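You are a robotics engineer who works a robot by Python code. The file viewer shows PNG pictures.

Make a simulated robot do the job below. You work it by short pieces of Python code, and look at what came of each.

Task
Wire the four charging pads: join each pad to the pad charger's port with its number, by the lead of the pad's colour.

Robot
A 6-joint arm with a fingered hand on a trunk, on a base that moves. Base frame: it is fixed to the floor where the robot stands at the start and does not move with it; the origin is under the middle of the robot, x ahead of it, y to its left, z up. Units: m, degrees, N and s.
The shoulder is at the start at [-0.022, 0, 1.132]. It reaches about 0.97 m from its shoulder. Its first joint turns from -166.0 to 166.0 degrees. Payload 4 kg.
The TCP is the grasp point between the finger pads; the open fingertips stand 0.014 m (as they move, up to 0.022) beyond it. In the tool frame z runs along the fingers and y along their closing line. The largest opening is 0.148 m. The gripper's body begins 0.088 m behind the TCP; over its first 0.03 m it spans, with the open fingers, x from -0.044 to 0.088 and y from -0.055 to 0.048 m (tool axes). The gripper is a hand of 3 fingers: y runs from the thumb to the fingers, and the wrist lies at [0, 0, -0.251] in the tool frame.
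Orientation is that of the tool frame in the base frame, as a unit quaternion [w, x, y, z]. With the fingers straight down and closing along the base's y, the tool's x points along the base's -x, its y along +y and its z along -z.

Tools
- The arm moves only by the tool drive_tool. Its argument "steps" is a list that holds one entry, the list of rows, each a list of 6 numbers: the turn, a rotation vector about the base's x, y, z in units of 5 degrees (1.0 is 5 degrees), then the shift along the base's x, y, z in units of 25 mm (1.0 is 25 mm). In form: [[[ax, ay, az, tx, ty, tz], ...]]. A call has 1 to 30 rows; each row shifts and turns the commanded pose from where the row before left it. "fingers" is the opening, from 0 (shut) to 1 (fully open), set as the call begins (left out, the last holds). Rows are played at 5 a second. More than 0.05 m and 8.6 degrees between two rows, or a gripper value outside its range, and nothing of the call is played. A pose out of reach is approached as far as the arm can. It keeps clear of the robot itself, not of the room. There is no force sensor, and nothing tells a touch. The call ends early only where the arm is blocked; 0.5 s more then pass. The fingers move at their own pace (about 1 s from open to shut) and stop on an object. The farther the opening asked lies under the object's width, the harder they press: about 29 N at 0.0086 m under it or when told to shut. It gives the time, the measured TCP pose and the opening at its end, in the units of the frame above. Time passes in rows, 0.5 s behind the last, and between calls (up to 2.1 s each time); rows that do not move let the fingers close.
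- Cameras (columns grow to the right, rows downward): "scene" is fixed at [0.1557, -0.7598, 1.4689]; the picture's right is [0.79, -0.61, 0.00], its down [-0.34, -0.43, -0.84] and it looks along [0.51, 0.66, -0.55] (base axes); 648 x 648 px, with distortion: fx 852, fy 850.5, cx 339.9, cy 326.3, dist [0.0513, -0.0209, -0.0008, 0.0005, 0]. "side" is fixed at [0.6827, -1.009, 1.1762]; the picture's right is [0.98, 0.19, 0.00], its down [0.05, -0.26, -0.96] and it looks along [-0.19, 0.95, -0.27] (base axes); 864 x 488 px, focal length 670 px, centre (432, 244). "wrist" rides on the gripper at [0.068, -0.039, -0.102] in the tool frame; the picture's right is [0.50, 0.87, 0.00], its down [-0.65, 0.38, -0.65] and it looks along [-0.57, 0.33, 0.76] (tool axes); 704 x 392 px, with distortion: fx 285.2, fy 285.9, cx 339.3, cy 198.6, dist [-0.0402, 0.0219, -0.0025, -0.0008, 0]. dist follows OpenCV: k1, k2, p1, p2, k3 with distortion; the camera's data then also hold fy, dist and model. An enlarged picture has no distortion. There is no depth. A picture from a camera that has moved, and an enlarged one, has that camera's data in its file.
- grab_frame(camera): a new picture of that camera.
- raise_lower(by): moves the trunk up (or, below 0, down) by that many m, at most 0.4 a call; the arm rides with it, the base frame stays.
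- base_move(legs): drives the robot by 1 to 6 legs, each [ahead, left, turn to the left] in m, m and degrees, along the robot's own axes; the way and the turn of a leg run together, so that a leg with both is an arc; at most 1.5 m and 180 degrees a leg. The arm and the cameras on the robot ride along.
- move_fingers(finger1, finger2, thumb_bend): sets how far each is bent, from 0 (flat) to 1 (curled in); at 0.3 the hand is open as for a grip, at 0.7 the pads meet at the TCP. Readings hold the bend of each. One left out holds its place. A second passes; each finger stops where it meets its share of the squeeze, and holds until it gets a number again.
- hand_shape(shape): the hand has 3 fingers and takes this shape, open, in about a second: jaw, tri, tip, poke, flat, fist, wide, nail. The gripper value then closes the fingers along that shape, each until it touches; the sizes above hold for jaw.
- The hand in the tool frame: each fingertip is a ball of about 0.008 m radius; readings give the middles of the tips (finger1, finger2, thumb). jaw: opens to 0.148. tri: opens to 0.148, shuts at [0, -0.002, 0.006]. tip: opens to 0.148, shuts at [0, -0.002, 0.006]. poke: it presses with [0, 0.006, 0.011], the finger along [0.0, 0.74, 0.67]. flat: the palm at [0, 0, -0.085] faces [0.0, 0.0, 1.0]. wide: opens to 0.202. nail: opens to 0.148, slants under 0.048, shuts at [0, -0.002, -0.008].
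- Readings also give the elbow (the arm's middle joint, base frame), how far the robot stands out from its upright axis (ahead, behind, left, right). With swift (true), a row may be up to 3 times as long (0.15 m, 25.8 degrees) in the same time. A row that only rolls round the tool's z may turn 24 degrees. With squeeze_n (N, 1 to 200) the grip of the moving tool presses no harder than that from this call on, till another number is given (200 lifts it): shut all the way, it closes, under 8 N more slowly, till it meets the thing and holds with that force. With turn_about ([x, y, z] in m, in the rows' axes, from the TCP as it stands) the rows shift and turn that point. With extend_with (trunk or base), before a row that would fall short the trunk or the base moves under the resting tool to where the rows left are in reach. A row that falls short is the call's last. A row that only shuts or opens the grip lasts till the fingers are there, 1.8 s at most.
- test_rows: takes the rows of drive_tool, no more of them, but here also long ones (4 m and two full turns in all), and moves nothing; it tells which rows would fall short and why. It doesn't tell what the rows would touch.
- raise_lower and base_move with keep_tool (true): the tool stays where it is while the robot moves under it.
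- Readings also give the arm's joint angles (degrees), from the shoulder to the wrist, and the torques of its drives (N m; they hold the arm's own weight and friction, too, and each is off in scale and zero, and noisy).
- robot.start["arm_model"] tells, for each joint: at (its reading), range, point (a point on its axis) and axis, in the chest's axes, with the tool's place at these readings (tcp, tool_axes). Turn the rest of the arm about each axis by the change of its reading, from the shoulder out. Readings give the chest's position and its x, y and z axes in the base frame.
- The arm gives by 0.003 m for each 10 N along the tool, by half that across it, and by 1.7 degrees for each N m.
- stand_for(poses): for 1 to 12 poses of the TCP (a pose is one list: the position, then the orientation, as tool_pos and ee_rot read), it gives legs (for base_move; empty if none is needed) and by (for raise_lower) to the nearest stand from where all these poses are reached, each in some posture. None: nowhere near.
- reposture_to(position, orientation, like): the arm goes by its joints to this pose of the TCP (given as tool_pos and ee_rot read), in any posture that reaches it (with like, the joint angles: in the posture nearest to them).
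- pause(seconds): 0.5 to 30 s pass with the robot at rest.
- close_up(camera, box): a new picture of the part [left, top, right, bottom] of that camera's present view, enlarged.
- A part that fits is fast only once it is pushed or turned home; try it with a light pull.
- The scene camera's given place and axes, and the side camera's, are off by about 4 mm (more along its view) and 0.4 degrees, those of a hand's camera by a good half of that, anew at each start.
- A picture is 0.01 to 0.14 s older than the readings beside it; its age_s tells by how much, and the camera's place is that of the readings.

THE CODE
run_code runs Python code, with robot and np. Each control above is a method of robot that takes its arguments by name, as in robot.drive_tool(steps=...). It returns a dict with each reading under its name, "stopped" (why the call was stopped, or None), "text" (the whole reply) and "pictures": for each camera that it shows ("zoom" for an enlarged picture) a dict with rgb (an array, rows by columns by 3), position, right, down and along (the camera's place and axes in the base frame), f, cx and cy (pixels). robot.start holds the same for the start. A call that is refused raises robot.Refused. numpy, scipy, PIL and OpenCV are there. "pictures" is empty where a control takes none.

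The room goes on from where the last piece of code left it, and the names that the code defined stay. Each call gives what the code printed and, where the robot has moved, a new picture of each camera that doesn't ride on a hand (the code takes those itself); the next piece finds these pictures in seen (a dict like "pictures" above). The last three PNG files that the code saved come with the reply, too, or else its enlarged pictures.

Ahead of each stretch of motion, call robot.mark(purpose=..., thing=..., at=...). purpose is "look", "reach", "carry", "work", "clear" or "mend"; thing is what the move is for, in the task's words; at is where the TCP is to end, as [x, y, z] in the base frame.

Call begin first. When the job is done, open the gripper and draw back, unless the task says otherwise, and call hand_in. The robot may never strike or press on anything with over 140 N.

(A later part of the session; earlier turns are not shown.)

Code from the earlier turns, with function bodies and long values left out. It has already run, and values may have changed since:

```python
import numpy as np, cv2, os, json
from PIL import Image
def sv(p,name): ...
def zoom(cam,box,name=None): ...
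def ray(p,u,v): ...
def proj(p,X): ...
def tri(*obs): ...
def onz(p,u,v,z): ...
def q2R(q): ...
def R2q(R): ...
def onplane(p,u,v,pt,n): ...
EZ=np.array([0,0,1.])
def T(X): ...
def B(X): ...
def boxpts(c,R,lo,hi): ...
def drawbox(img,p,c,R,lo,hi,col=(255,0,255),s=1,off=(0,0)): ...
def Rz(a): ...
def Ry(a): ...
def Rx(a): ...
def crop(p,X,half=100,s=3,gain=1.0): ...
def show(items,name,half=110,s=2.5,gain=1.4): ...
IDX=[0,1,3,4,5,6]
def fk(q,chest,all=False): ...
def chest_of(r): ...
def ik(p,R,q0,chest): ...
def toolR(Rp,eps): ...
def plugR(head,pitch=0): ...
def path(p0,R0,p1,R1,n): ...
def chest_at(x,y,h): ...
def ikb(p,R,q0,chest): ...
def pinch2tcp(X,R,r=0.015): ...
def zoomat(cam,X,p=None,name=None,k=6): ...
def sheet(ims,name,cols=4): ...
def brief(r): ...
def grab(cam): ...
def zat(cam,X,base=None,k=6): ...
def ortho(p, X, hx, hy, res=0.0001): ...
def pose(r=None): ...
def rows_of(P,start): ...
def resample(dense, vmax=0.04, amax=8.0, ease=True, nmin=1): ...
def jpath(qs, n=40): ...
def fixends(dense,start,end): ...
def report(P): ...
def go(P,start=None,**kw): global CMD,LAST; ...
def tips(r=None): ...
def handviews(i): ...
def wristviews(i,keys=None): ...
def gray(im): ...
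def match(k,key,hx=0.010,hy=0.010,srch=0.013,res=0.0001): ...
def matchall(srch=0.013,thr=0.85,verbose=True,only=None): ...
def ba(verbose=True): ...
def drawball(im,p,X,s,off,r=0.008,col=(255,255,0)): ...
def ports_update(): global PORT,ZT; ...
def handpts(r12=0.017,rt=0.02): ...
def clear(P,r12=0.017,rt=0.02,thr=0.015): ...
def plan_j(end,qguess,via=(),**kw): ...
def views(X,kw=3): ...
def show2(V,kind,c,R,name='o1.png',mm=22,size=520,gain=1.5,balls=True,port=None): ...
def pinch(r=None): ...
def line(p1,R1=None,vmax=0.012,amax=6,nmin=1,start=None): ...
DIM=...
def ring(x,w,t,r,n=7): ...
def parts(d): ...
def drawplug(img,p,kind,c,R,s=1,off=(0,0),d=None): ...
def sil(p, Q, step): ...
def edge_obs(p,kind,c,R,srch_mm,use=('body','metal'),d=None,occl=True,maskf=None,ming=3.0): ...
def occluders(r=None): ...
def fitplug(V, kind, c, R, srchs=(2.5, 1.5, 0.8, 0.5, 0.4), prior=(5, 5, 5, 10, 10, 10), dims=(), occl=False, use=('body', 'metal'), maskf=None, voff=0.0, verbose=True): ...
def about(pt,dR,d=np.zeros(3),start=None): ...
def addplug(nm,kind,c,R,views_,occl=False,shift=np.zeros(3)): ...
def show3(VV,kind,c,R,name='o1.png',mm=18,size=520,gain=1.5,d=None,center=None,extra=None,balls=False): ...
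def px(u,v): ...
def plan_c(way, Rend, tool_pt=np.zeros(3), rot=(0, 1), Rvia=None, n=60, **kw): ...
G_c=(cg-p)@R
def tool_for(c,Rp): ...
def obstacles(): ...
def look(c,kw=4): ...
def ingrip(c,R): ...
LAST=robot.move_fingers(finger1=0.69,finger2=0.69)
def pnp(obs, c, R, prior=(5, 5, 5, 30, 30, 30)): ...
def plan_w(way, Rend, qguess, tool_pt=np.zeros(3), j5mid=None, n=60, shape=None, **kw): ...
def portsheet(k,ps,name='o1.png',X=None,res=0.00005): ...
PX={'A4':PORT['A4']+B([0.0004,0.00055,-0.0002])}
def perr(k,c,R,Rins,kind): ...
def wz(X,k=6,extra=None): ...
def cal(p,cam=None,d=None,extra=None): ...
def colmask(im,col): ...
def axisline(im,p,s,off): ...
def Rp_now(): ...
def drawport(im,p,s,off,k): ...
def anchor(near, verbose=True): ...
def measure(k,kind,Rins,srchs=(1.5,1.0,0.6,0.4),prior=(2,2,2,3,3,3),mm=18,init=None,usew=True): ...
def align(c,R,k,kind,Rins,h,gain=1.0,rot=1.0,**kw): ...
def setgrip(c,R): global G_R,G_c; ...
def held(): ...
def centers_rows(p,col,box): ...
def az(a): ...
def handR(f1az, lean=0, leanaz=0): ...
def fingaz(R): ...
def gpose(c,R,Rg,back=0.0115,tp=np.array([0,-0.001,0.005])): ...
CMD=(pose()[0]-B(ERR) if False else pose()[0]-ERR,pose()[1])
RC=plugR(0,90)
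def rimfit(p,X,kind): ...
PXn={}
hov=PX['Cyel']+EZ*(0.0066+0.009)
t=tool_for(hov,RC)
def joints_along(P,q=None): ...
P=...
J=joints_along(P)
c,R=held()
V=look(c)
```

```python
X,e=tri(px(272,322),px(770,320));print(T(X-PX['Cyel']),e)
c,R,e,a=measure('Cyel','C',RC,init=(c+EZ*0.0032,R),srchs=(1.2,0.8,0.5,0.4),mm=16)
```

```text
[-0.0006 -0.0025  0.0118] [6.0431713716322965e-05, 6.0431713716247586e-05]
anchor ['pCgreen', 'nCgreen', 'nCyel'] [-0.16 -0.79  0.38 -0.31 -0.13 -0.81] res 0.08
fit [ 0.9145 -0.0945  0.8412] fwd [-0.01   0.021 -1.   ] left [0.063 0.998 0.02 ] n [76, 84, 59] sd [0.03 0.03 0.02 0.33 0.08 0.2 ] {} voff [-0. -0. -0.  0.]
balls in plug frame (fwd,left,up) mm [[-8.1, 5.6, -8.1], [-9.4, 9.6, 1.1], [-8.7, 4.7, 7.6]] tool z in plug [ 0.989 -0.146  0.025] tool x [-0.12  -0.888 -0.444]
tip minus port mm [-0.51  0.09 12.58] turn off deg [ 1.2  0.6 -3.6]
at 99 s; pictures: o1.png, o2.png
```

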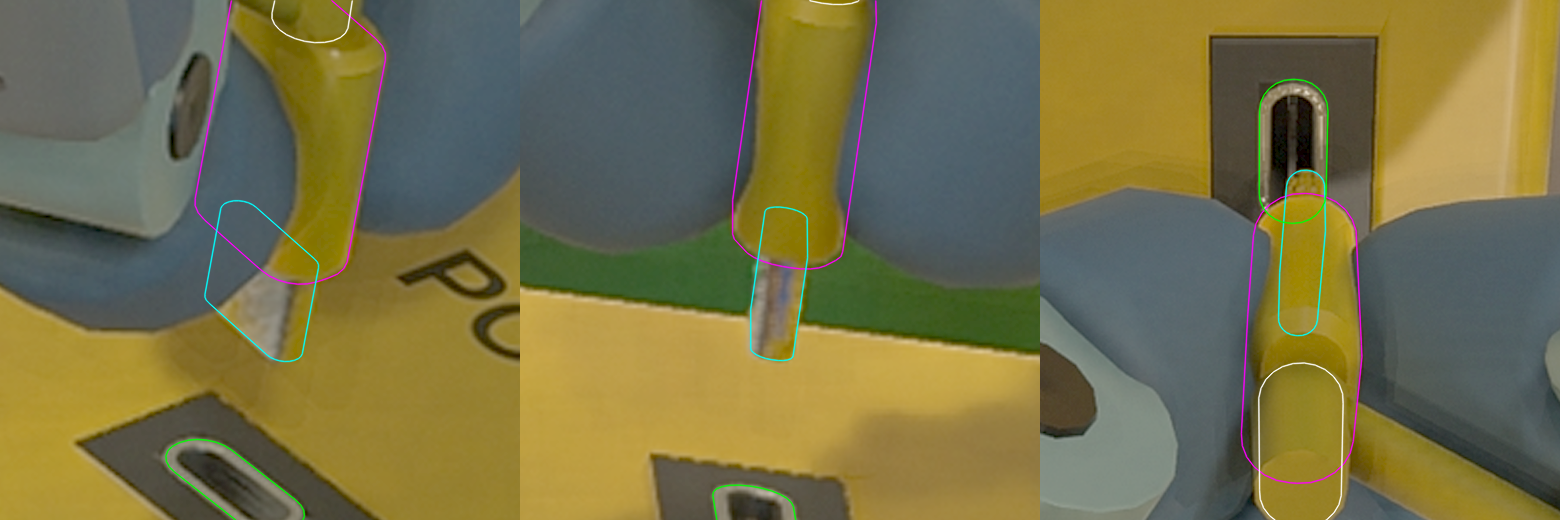

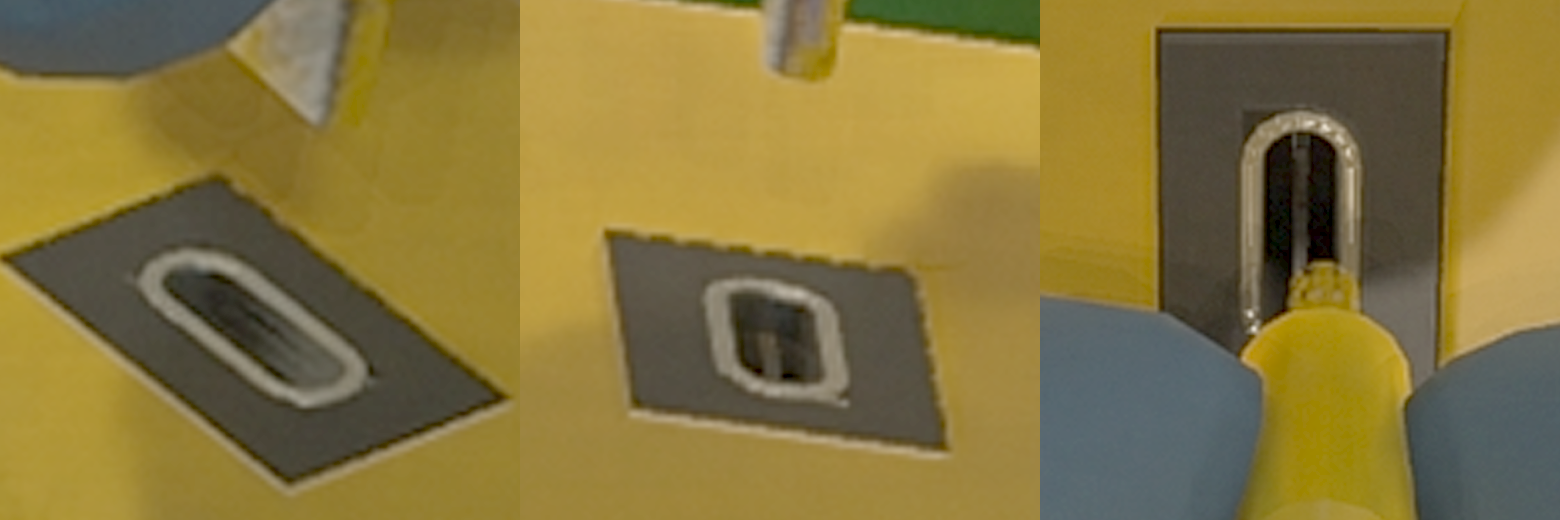

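```python
def aligned(c,R,k,kind,Rins,h,yawoff=0,dxy=(0,0)):
    tip=c+R[:,0]*DIM[kind]['ml'];dR=Rz(yawoff)@Rins@R.T
    d=PX[k]+EZ*h-tip+B([dxy[0],dxy[1],0])
    return about(tip,dR,d),about(tip,dR,d*np.array([1,1,0.6]))
for yo in (0,-1,-1.6):
    e_,m_=aligned(c,R,'Cyel','C',RC,0.0015,yo);P=resample([CMD,m_,e_],vmax=0.004,amax=2,ease=False,nmin=2)
    print(yo,joints_along(P)[-1].round(1),robot.test_rows(steps=[rows_of(P,CMD)])['text'][:150])
print(LAST["joints allow a turn about the tool's z of"])
robot.mark(purpose='carry',thing='yellow lead: small plug over the yellow pad\'s port',at=list(map(float,e_[0])))
setgrip(c,R);go(P)
c,R,e,a=measure('Cyel','C',RC,srchs=(1.2,0.8,0.5,0.4),mm=14)
```

```text
0 [  28.5   46.7   60.6   -2.9   59.  -172.1    0. ] every row is in reach
fingertips at the last pose, as now bent (base frame): [[0.884, -0.22, 0.838], [0.893, -0.217, 0.84], [0.898, -0.223, 0.838]]
-1 [  28.5   46.8   60.4   -2.9   59.3 -171.     0. ] every row is in reach
fingertips at the last pose, as now bent (base frame): [[0.884, -0.22, 0.838], [0.893, -0.217, 0.84], [0.898, -0.223, 0.839]]
-1.6 [  28.5   46.9   60.2   -3.    59.4 -170.4    0. ] every row is in reach
fingertips at the last pose, as now bent (base frame): [[0.884, -0.22, 0.838], [0.894, -0.217, 0.84], [0.898, -0.223, 0.839]]
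[340.0, 0.0]
t 99.4 T [ 0.9164 -0.0857  0.842 ] err mm [-1.5  2.1  1.3] deg [ 0.2   0.42 -0.09] w 0.004 [0.7, 0.73, 0.7] [[0.0059, 0.0076, 0.004], [-0.0016, 0.001, 0.0024], [-0.0002, -0.0068, 0.004]] [28.5, 46.5, 0.0, 60.7, -2.8, 59.8, -170.4]
anchor ['pCgreen', 'nCyel'] [ 1.07 -0.51 -0.28 -1.05 -1.08 -0.3 ] res 0.03
fit [ 0.9153 -0.0946  0.831 ] fwd [ 0.003 -0.003 -1.   ] left [ 0.094  0.996 -0.003] n [76, 93, 59] sd [0.03 0.03 0.02 0.3  0.08 0.23] {} voff [-0.  0. -0.  0.]
balls in plug frame (fwd,left,up) mm [[-7.2, 5.9, -8.9], [-8.4, 10.5, 0.1], [-7.6, 6.0, 6.8]] tool z in plug [ 0.99  -0.141  0.025] tool x [-0.12  -0.915 -0.386]
tip minus port mm [ 0.3  -0.18  2.35] turn off deg [-0.2 -0.2 -5.4]
at 100 s; pictures: scene, side, o1.png, o2.png
```

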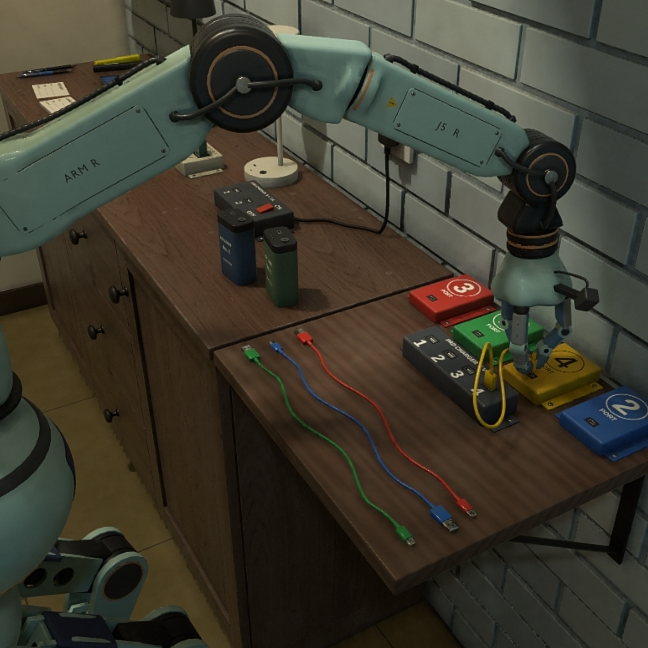

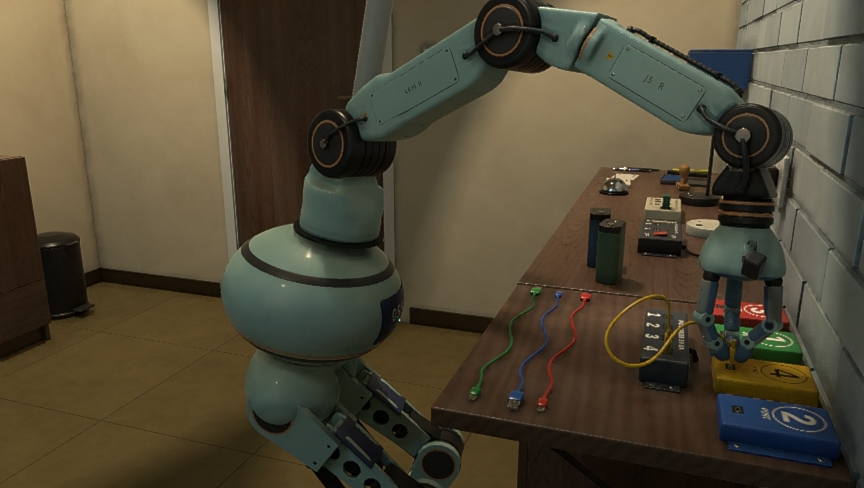

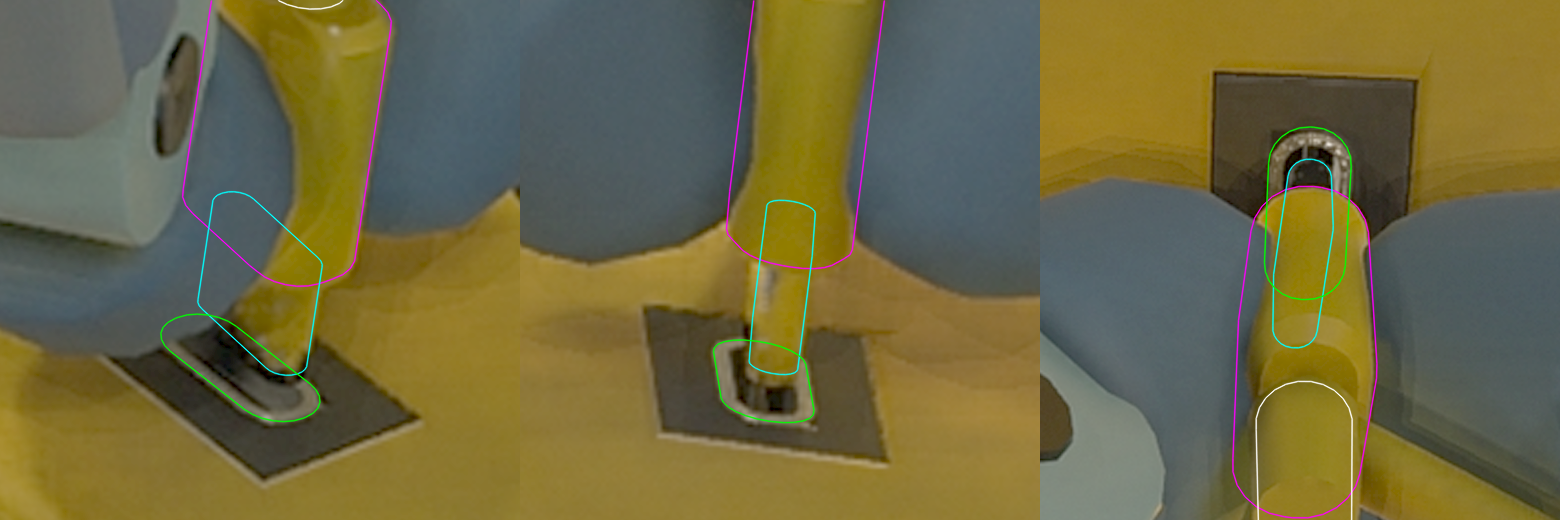

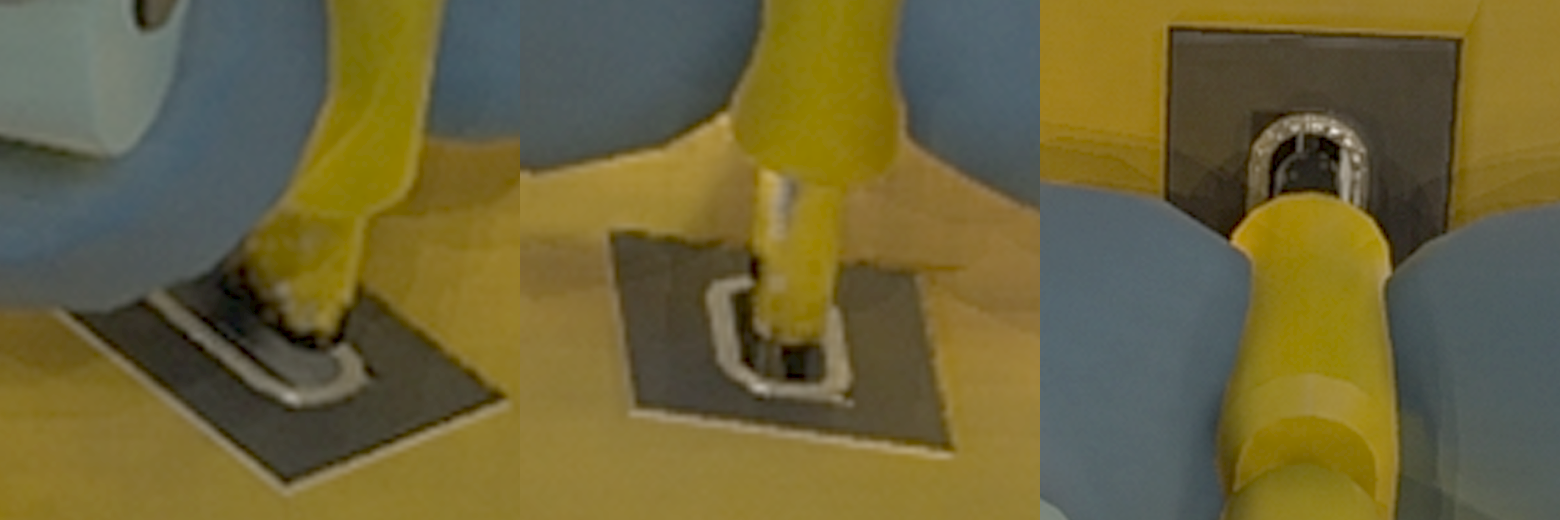

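```python
x=anchor(PX['Cyel'])
V=[zat('scene',c+EZ*0.008),zat('side',c+EZ*0.008),wz(c+EZ*0.012,6,x)]
R0y=Rz(5.4)@R;near=c-R[:,1]*0.004;c0y=near+R0y[:,1]*0.004
show3(V,'C',c0y,R0y,mm=19,size=640,center=c+EZ*0.009,gain=1.9,extra=lambda im,p,s,off:drawport(im,p,s,off,'Cyel'))
show3(V,None,c0y,R0y,mm=19,size=640,center=c+EZ*0.009,gain=1.9,name='o2.png')
```

```text
anchor ['pCgreen', 'nCyel'] [ 1.07 -0.51 -0.28 -1.06 -1.08 -0.3 ] res 0.03
at 100 s; pictures: o1.png, o2.png
```

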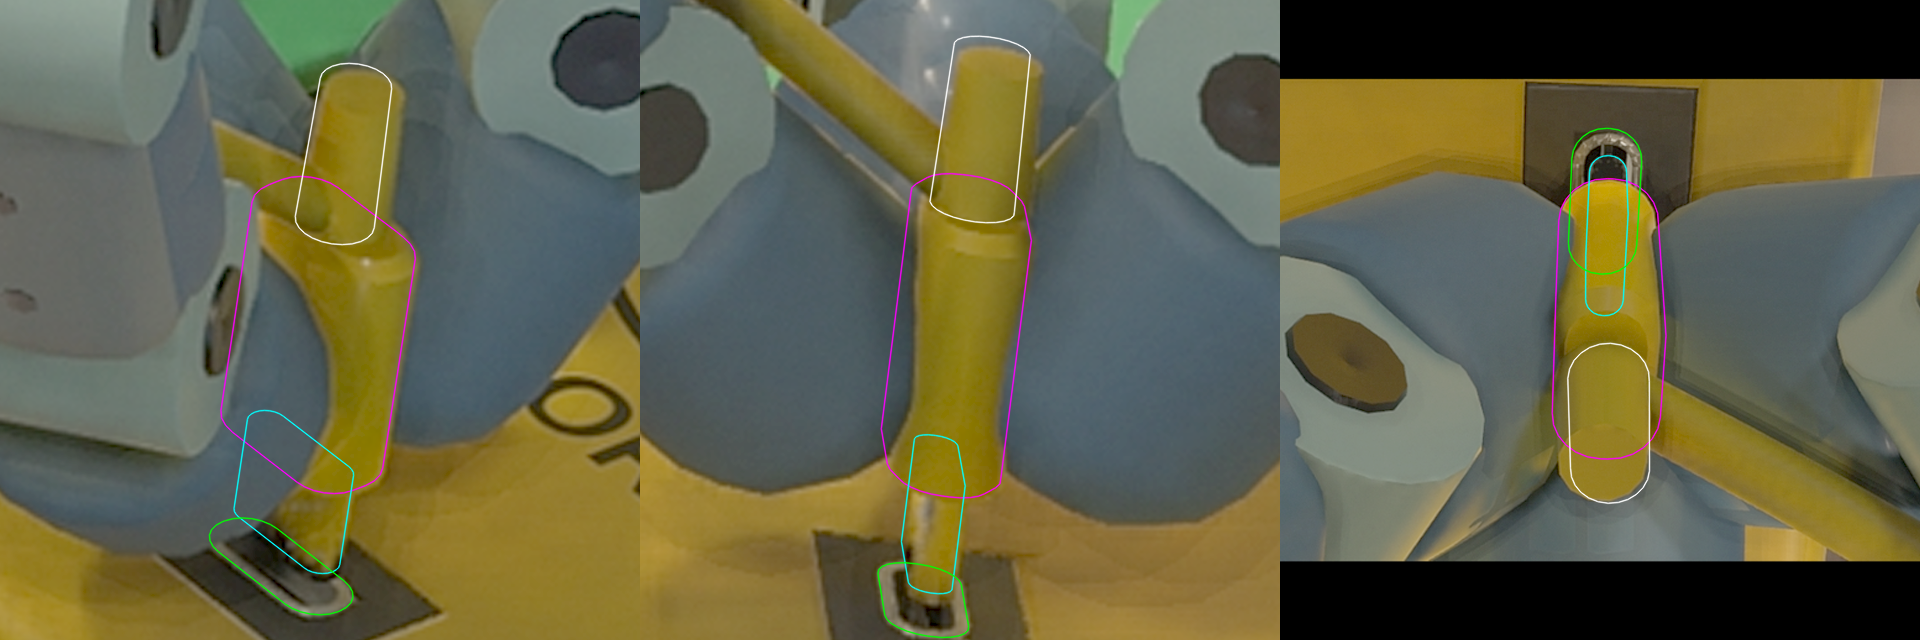

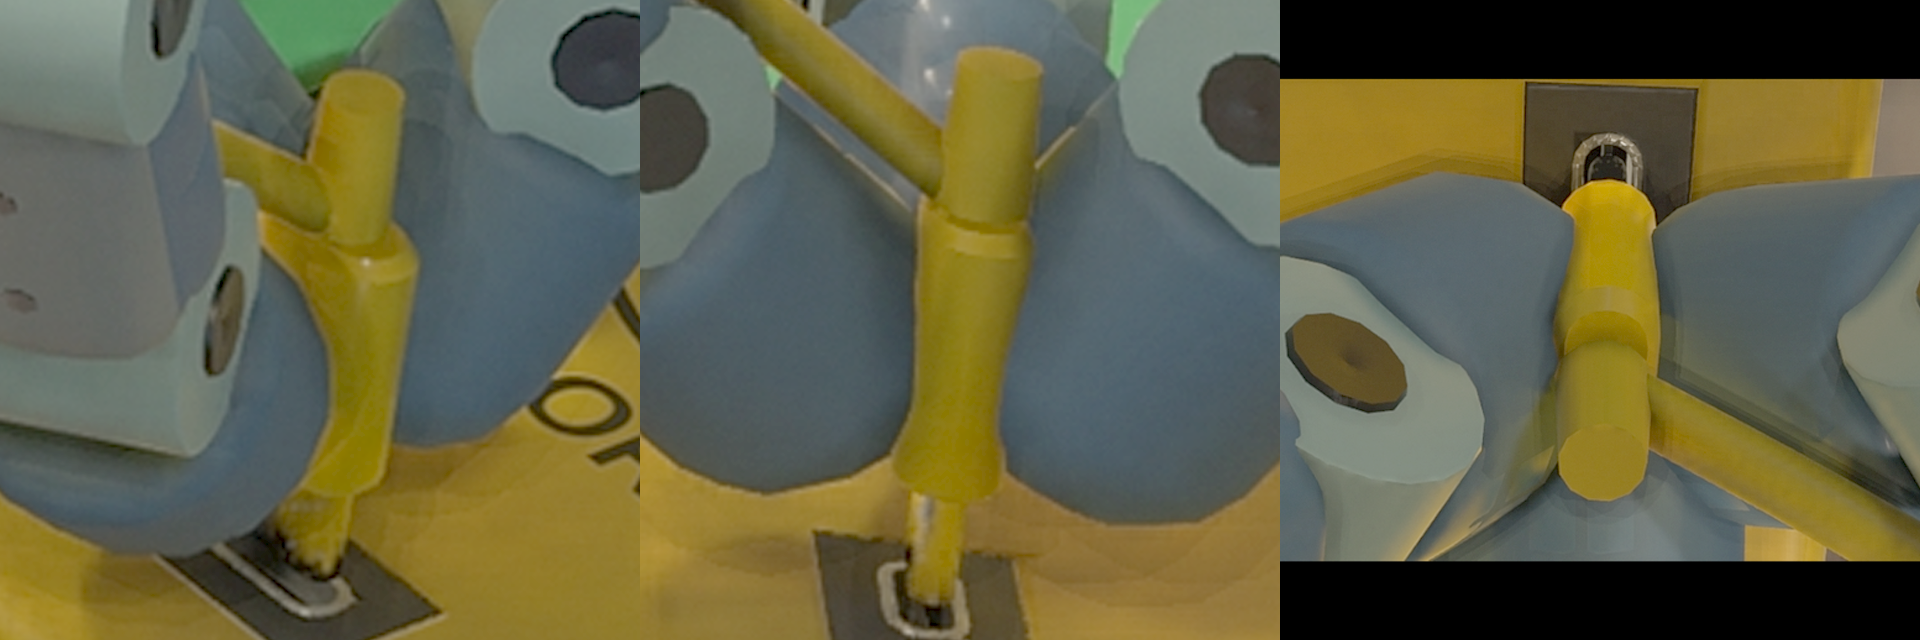

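```python
DIM['C']['ml']=0.0070;DIM['C']['sl']=0.0095;DIM['C']['sr']=0.0025
tip=c+R[:,0]*0.007;dR=Rz(1.4);d=B([-0.0003,0.00015,0])
P=[about(tip,dR,d-EZ*0.0008),about(tip,dR,d-EZ*0.002),about(tip,dR,d-EZ*0.0037)]
print(joints_along(P)[-1]);tqf=np.array(LAST['joint torques'])
robot.mark(purpose='work',thing='yellow lead: small plug into the yellow pad',at=list(map(float,P[-1][0])))
setgrip(c,R);r=go(P);print(np.array(r['joint torques'])-tqf)
c,R=held()
c,R,e,a=measure('Cyel','C',RC,init=(c+EZ*0.0006,R),srchs=(1.5,1.0,0.6,0.4),mm=14)
```

```text
[  28.4957   46.8852   60.8695   -2.8979   58.5982 -171.7733    0.    ]
t 100.4 T [ 0.9167 -0.088   0.8393] err mm [-0.7 -0.3  2.3] deg [ 0.21  0.27 -0.14] w 0.0042 [0.7, 0.73, 0.7] [[0.0059, 0.0076, 0.004], [-0.0016, 0.001, 0.0024], [-0.0002, -0.0068, 0.004]] [28.6, 46.4, 0.0, 61.3, -2.7, 59.0, -172.0]
[-0.26  2.35  0.03  1.21 -0.06  0.12  0.  ]
anchor ['pCgreen', 'nCyel'] [-0.26  0.54 -0.45  0.41  0.05 -0.54] res 0.02
fit [ 0.9152 -0.0952  0.8292] fwd [ 0.01  -0.005 -1.   ] left [ 0.075  0.997 -0.004] n [53, 61, 40] sd [0.04 0.04 0.02 0.45 0.11 0.28] {} voff [-0. -0. -0. -0.]
balls in plug frame (fwd,left,up) mm [[-6.3, 4.2, -8.2], [-7.5, 8.8, 0.8], [-6.6, 4.4, 7.5]] tool z in plug [ 0.99  -0.139  0.022] tool x [-0.12  -0.917 -0.381]
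tip minus port mm [ 0.33 -0.79  0.18] turn off deg [-0.2 -0.6 -4.3]
at 100 s; pictures: scene, side, o1.png, o2.png
```

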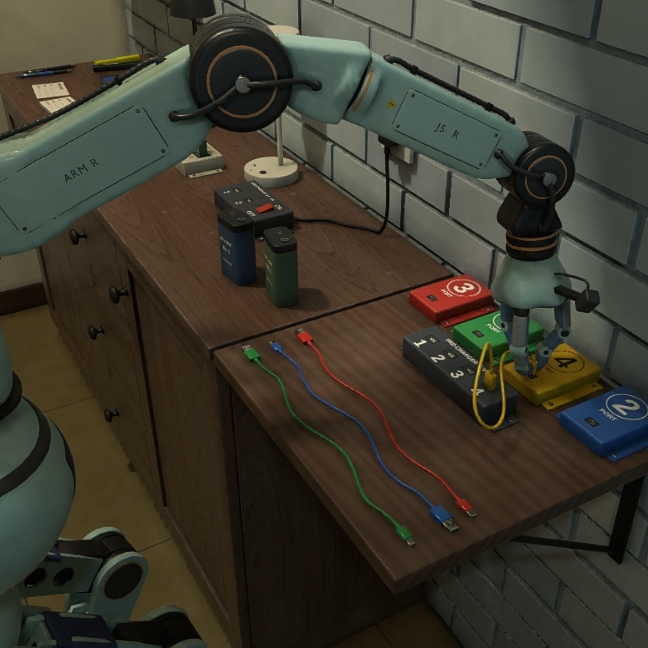

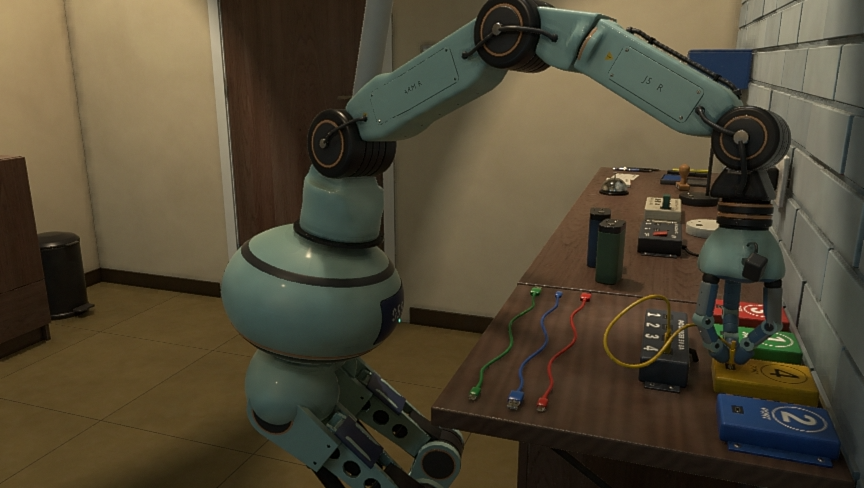

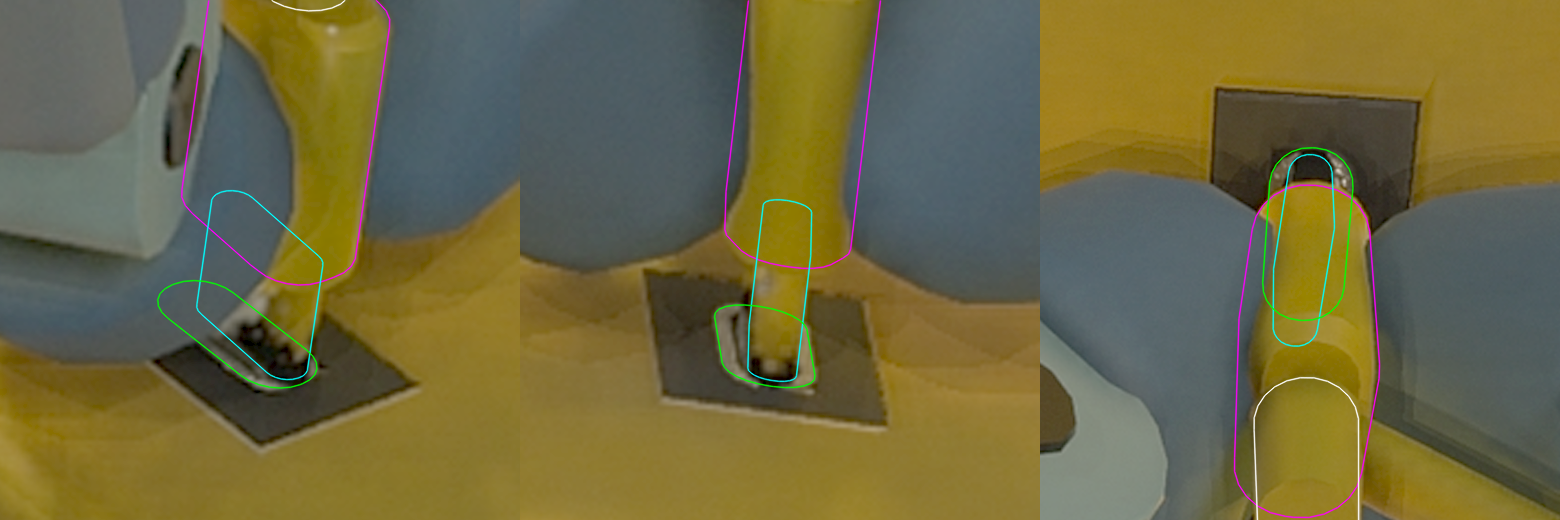

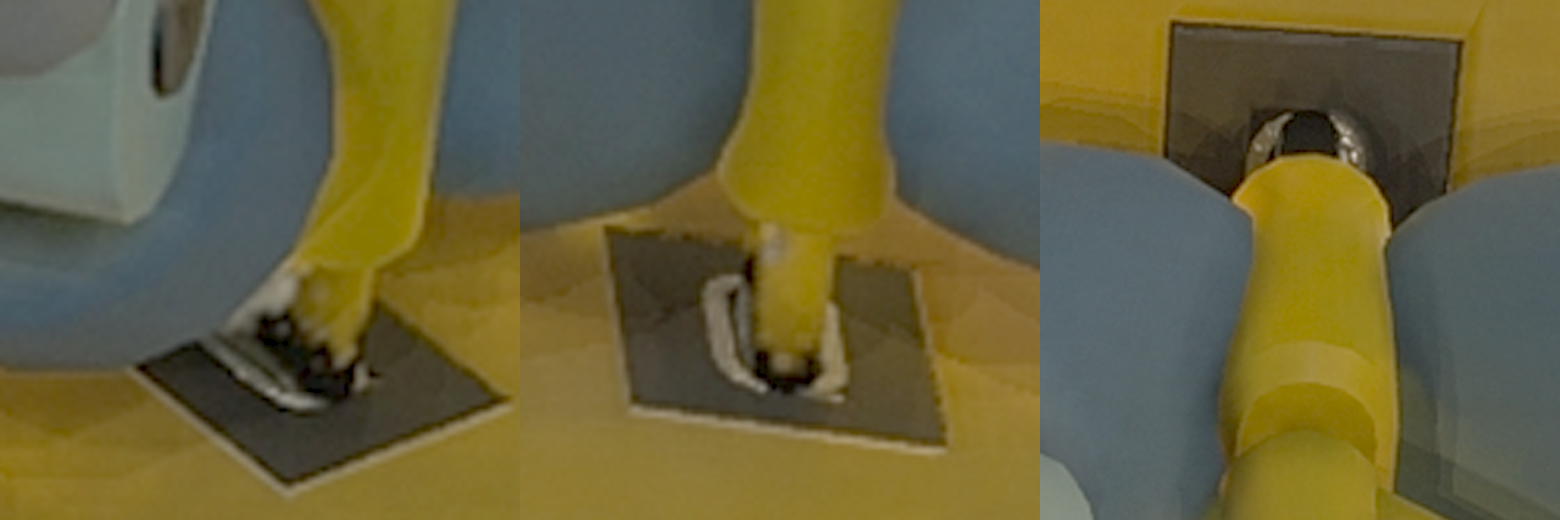

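```python
p,Rt=CMD
r=go([(p+B([-0.0001,0.0003,0.0007]),Rt),(p+B([-0.0003,0.0009,0.0007]),Rt)]);print(np.array(r['joint torques'])-tqf)
c,R,e,a=measure('Cyel','C',RC,init=(c+B([-0.0002,0.0006,-0.0002]),R),srchs=(1.2,0.8,0.5,0.4),mm=14)
```

```text
t 101.0 T [ 0.9164 -0.0876  0.8392] err mm [-0.7 -0.9  1.5] deg [ 0.21  0.27 -0.14] w 0.0042 [0.7, 0.73, 0.7] [[0.0059, 0.0076, 0.004], [-0.0016, 0.001, 0.0024], [-0.0002, -0.0068, 0.004]] [28.6, 46.3, 0.0, 61.6, -2.8, 58.8, -172.0]
[-0.14  1.95  0.19  1.55  0.12  0.46  0.  ]
anchor ['pCgreen', 'nCyel'] [-0.24  0.51 -0.32  0.43  0.03 -0.4 ] res 0.02
fit [ 0.9151 -0.0952  0.8291] fwd [ 0.03  -0.042 -0.999] left [ 0.074  0.996 -0.039] n [52, 60, 43] sd [0.04 0.04 0.02 0.47 0.1  0.26] {} voff [-0. -0. -0. -0.]
balls in plug frame (fwd,left,up) mm [[-6.7, 4.3, -8.2], [-7.8, 8.8, 0.7], [-6.7, 4.4, 7.4]] tool z in plug [ 0.995 -0.104 -0.002] tool x [-0.097 -0.92  -0.38 ]
tip minus port mm [ 0.3  -1.    0.04] turn off deg [-2.3 -1.8 -4.2]
at 101 s; pictures: scene, side, o1.png, o2.png
```

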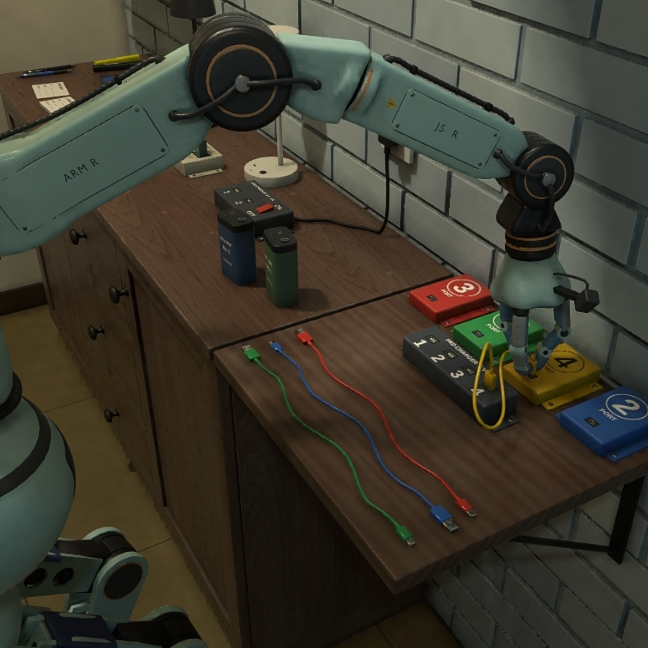

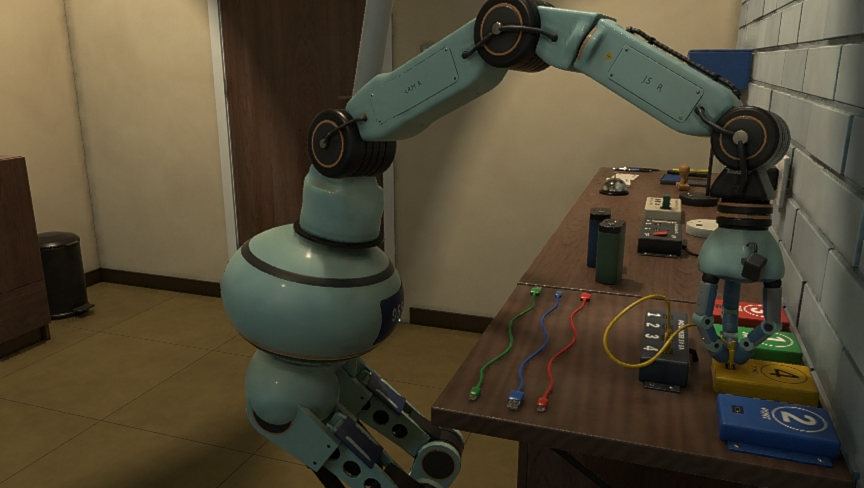

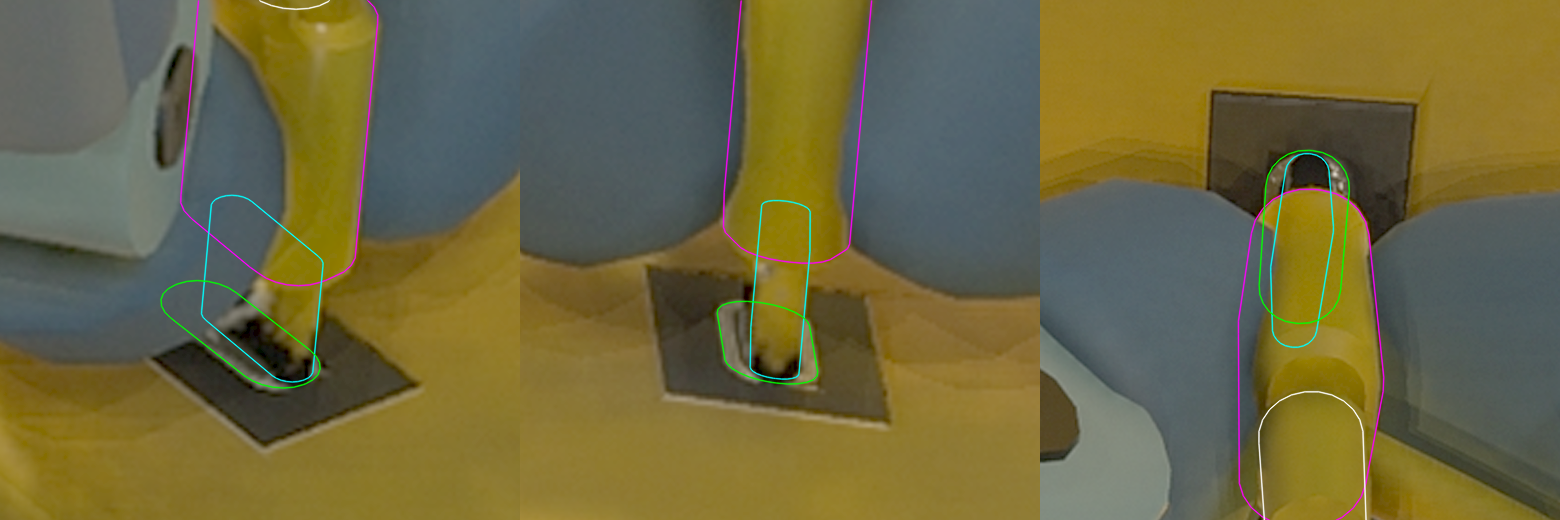

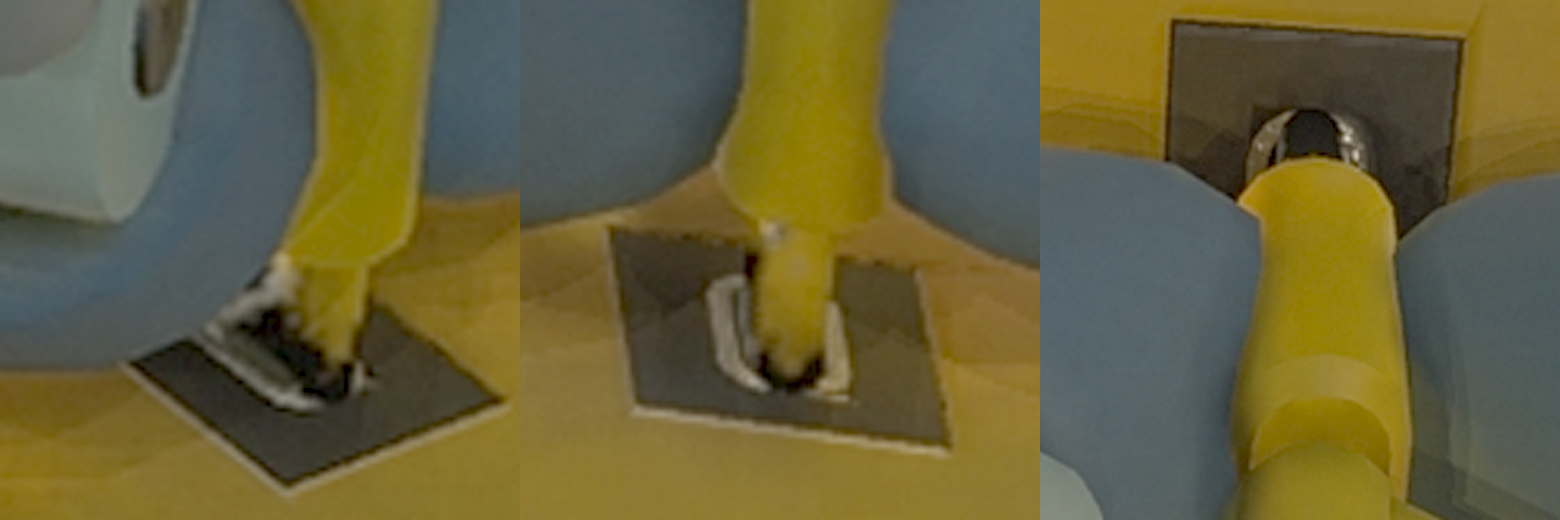

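```python
p,Rt=CMD;tip=c+R[:,0]*0.007
r=go([(p+B([0,0,0.0012]),Rt),about(tip,Rz(-0.25),B([-0.0002,0.0004,0.0018]))]);print(np.array(r['joint torques'])-tqf)
c,R,e,a=measure('Cyel','C',RC,init=(c+B([-0.0003,0.0008,0.0006]),R),srchs=(1.2,0.8,0.5,0.4),mm=14)
```

```text
t 101.8 T [ 0.9152 -0.0858  0.8403] err mm [-1.8  0.6  0.8] deg [ 0.24  0.41 -0.15] w 0.0042 [0.7, 0.73, 0.7] [[0.0059, 0.0076, 0.004], [-0.0016, 0.001, 0.0024], [-0.0002, -0.0068, 0.004]] [28.6, 46.2, 0.0, 61.6, -2.8, 59.0, -171.5]
[ 0.31  1.55  0.03  0.41 -0.03  0.44  0.  ]
anchor ['pCgreen', 'nCyel'] [ 0.99  0.16 -1.35 -0.44  0.17  0.54] res 0.04
fit [ 0.9149 -0.0948  0.8299] fwd [ 0.032 -0.02  -0.999] left [ 0.091  0.996 -0.017] n [80, 98, 54] sd [0.03 0.03 0.02 0.3  0.08 0.19] {} voff [-0. -0. -0.  0.]
balls in plug frame (fwd,left,up) mm [[-7.0, 5.7, -9.4], [-8.0, 10.4, -0.5], [-6.9, 6.0, 6.2]] tool z in plug [ 0.992 -0.126 -0.002] tool x [-0.118 -0.922 -0.368]
tip minus port mm [ 0.15 -0.45  0.87] turn off deg [-1.  -1.9 -5.2]
at 102 s; pictures: scene, side, o1.png, o2.png
```

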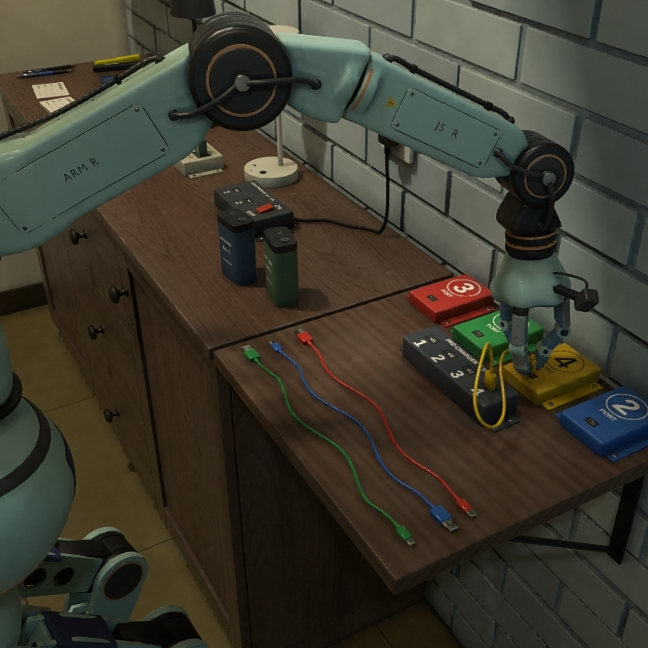

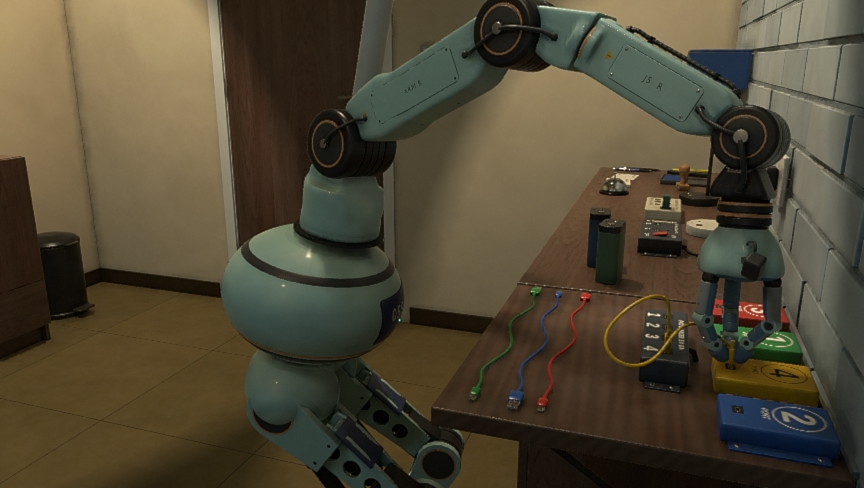

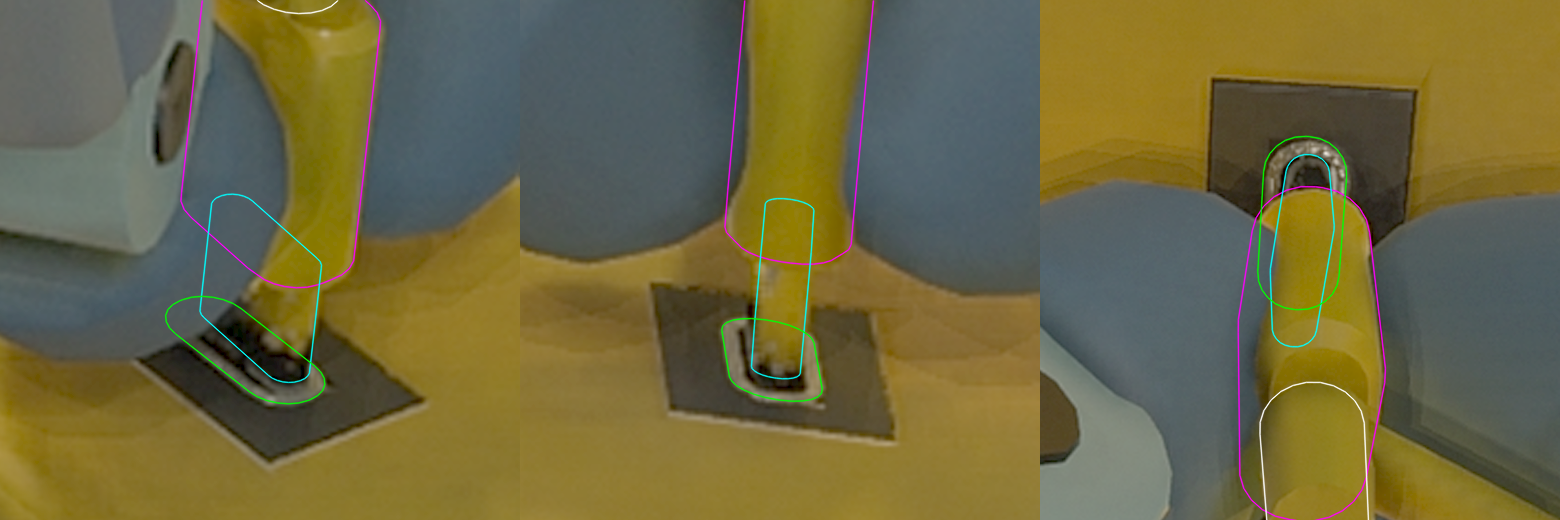

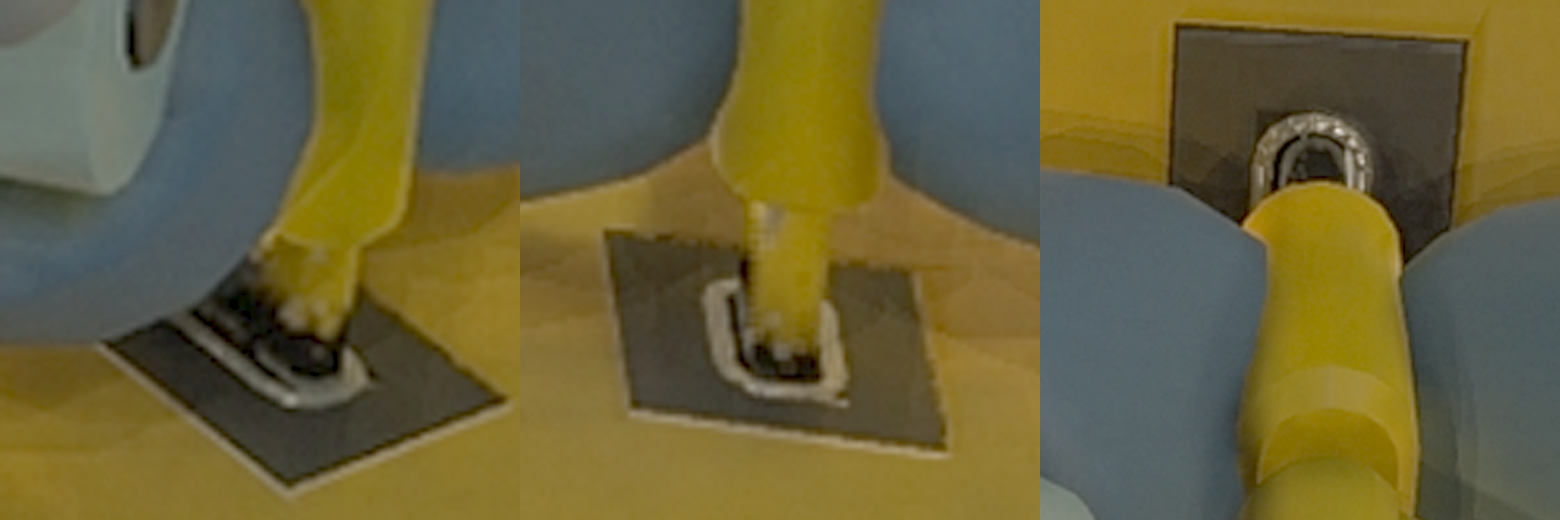

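```python
p,Rt=CMD
r=go([(p+B([-0.00015,0.00055,-0.0003]),Rt),(p+B([-0.00015,0.00055,-0.0007]),Rt)]);print(np.array(r['joint torques'])-tqf)
c,R,e,a=measure('Cyel','C',RC,init=(c+B([-0.0001,0.0004,-0.0005]),R),srchs=(1.2,0.8,0.5,0.4),mm=14)
```

```text
t 102.2 T [ 0.9152 -0.0855  0.8405] err mm [-1.5  0.3  1.7] deg [ 0.21  0.25 -0.14] w 0.0042 [0.7, 0.73, 0.7] [[0.0059, 0.0076, 0.004], [-0.0016, 0.001, 0.0024], [-0.0002, -0.0068, 0.004]] [28.5, 46.1, 0.0, 61.7, -2.8, 58.9, -171.3]
[ 0.32  1.2   0.    0.72  0.04  0.47 -0.03]
anchor ['pCgreen', 'nCyel'] [ 0.65 -0.86  0.07 -1.85 -1.54 -0.97] res 0.02
fit [ 0.915  -0.0934  0.8298] fwd [ 0.031 -0.019 -0.999] left [ 0.105  0.994 -0.015] n [65, 84, 54] sd [0.04 0.03 0.02 0.35 0.08 0.19] {} voff [ 0. -0.  0. -0.]
balls in plug frame (fwd,left,up) mm [[-7.2, 4.5, -9.5], [-8.2, 9.3, -0.6], [-7.1, 5.0, 6.2]] tool z in plug [ 0.992 -0.127  0.003] tool x [-0.117 -0.927 -0.355]
tip minus port mm [0.28 0.94 0.81] turn off deg [-1.  -1.9 -6. ]
at 102 s; pictures: scene, side, o1.png, o2.png
```

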